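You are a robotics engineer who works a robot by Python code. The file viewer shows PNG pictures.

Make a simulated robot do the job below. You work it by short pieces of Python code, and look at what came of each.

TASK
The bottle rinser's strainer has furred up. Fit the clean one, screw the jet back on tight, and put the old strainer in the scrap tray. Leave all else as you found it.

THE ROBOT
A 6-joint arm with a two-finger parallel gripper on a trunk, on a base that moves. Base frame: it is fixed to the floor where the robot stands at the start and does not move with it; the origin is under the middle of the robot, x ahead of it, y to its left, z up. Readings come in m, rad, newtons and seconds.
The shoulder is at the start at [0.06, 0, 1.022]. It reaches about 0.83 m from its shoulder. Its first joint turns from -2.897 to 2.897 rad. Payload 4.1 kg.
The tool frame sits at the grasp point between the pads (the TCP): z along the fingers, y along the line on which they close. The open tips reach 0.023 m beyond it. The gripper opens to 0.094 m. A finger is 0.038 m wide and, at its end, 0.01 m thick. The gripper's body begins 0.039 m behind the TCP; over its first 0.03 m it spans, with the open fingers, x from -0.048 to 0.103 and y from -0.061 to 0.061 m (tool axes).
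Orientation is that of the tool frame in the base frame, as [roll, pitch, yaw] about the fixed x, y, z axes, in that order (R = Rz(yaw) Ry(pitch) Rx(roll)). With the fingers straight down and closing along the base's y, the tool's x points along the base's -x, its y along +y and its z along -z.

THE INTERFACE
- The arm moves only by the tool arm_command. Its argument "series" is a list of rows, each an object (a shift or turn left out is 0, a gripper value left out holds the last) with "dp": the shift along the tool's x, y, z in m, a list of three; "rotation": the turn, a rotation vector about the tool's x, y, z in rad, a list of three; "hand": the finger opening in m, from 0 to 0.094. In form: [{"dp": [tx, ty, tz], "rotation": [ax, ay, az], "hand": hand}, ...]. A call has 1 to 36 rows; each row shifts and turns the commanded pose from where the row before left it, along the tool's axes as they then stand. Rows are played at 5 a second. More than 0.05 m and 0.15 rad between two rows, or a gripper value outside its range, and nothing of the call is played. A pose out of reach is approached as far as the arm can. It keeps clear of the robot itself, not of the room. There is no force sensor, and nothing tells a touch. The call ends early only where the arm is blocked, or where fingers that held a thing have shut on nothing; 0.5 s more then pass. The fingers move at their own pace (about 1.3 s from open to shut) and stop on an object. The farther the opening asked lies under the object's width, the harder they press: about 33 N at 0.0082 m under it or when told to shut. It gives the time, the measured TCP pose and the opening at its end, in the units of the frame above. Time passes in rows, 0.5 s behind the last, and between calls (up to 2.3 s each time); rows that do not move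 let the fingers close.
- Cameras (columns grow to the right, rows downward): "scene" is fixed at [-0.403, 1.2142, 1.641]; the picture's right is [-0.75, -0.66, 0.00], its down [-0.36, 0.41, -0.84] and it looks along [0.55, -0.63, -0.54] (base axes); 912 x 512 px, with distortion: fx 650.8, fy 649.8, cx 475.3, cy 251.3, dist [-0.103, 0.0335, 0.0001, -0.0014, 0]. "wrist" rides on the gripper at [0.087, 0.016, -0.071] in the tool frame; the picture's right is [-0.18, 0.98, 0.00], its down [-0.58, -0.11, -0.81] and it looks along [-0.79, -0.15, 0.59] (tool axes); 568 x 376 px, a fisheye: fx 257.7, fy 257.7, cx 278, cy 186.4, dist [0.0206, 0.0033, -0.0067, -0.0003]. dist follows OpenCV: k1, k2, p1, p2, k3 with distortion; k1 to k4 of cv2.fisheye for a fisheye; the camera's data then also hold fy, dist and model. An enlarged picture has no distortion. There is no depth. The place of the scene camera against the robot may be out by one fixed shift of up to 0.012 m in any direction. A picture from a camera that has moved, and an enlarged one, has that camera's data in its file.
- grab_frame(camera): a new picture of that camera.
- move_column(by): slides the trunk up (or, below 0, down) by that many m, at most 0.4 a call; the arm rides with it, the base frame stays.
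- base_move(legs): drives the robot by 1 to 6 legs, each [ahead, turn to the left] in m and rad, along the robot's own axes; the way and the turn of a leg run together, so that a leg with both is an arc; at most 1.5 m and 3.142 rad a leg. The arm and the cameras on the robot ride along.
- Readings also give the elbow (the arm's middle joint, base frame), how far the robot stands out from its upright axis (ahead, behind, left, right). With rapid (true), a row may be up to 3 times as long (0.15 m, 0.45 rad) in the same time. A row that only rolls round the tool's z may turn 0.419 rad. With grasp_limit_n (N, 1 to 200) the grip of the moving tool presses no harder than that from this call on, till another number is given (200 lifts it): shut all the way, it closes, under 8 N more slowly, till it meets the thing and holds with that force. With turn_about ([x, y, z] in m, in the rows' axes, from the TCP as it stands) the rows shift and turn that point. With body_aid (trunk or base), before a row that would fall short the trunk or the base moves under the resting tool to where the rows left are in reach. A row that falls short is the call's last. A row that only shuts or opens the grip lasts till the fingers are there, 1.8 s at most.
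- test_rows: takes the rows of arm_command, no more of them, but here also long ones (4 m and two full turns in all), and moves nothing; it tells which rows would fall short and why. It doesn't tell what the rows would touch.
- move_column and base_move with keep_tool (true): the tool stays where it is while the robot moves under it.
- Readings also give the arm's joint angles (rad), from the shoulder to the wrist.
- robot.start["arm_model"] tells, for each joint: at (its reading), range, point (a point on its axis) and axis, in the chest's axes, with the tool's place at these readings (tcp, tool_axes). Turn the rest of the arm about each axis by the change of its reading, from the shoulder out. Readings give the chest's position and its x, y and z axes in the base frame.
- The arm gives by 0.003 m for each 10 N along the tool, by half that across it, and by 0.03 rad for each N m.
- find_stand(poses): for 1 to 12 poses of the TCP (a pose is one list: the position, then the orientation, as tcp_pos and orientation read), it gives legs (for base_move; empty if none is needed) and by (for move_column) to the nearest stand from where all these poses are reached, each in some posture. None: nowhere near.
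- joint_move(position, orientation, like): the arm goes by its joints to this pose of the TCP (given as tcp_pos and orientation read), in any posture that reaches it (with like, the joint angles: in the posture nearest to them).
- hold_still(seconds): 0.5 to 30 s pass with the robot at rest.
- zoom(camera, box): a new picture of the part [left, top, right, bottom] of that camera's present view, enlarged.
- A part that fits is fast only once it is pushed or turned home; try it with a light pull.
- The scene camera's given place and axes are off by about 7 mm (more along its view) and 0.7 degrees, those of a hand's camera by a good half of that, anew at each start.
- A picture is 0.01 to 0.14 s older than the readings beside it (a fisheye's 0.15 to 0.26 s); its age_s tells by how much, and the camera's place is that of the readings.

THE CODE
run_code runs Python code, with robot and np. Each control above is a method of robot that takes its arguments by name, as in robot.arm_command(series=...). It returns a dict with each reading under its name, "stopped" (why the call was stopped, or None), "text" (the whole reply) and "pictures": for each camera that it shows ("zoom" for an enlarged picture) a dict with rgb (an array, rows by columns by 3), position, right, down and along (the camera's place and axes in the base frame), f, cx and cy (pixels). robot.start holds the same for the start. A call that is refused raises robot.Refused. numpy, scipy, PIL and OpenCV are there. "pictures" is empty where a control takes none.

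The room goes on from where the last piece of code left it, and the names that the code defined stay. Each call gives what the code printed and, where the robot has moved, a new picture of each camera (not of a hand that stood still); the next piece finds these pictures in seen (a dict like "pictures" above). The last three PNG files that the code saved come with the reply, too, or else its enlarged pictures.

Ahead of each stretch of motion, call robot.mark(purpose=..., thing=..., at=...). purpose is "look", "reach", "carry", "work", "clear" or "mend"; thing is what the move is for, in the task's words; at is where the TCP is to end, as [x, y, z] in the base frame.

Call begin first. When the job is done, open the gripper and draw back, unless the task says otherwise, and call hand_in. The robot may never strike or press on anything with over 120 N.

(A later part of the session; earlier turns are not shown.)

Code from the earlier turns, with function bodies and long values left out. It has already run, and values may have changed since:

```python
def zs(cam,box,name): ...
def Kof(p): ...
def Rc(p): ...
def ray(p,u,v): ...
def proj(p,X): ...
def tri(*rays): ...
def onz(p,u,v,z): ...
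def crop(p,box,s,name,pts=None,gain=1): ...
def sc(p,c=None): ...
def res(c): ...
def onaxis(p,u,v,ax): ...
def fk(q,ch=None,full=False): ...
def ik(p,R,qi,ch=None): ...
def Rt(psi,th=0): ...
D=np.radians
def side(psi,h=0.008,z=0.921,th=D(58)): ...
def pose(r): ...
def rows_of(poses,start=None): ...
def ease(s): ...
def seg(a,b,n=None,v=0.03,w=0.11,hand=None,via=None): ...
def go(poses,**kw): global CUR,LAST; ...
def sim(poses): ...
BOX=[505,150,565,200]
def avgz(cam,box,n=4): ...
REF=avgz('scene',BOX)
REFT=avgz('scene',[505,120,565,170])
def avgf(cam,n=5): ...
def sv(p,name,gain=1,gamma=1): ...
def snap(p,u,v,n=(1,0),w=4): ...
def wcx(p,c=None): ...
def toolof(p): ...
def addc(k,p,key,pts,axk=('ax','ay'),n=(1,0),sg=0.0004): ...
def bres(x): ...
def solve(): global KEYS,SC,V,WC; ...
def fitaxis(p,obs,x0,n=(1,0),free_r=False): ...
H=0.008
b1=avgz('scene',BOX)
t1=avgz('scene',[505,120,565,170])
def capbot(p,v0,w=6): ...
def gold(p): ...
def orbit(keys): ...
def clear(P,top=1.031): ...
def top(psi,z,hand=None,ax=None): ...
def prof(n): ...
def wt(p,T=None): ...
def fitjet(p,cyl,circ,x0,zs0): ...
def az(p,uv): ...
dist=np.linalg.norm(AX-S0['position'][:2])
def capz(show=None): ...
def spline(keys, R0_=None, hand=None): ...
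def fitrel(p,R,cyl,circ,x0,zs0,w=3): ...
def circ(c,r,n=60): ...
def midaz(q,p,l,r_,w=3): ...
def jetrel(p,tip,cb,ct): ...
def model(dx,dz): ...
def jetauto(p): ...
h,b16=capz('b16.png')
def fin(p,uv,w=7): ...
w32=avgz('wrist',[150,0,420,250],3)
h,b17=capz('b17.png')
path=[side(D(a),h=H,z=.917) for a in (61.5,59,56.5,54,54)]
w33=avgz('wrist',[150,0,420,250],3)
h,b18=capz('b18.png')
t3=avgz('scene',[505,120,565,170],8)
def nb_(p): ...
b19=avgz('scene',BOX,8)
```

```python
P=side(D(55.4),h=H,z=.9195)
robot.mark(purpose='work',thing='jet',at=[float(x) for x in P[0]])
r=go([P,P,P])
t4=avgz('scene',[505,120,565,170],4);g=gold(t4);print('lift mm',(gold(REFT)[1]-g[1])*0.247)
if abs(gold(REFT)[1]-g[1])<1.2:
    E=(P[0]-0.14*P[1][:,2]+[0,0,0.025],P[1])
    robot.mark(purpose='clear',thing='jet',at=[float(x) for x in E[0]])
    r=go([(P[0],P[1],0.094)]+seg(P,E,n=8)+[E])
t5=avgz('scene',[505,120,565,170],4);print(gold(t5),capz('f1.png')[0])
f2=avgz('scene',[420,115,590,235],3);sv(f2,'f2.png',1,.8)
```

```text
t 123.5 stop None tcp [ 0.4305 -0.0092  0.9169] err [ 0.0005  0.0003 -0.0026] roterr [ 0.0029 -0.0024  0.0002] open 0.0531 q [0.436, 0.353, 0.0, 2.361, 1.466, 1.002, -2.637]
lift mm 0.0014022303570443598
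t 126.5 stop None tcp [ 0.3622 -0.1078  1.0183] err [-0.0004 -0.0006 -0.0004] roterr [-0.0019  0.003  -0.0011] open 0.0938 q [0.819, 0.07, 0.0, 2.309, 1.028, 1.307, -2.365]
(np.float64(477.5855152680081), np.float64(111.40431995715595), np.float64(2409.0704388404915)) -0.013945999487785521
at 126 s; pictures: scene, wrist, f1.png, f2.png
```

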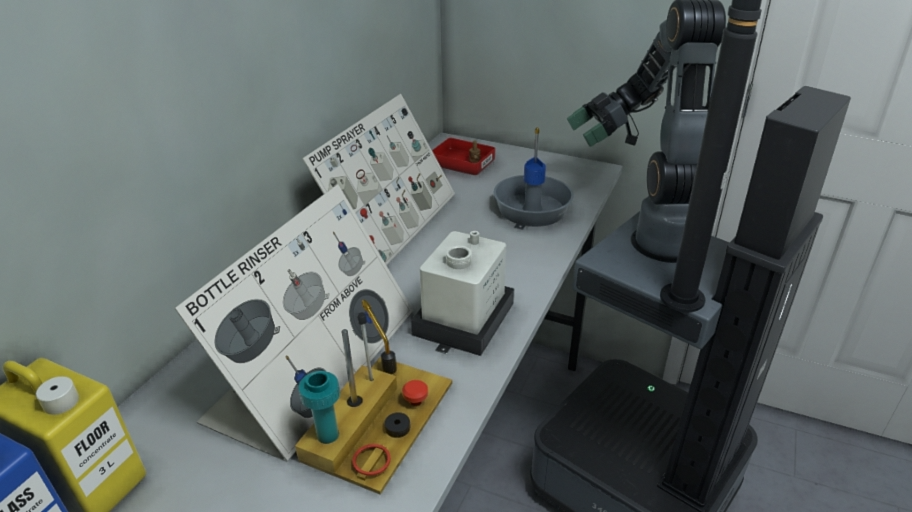

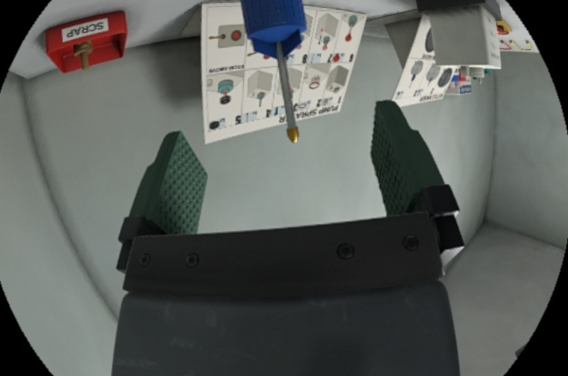

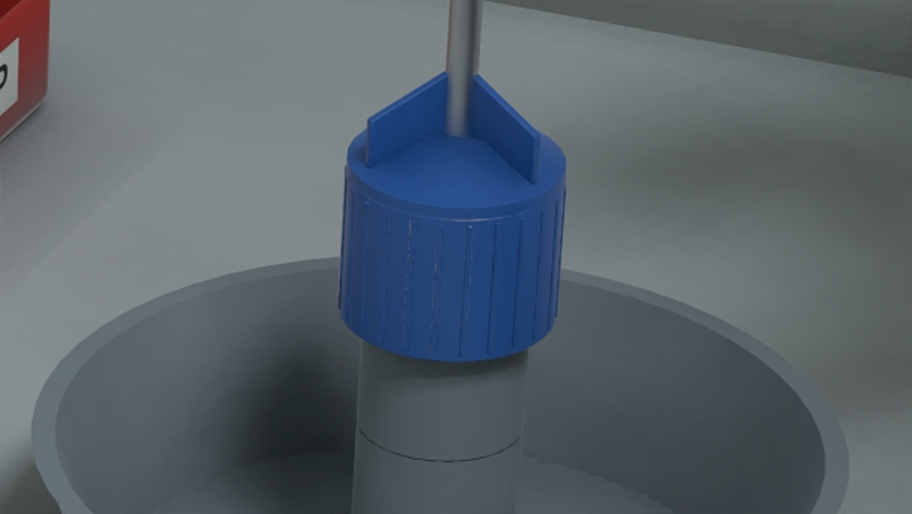

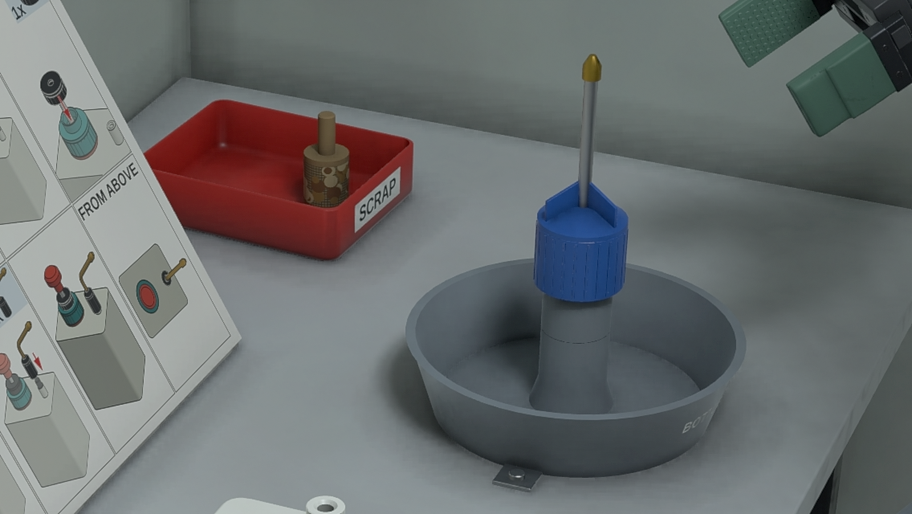

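Request:
hand_in()

```text
Handed in.
```

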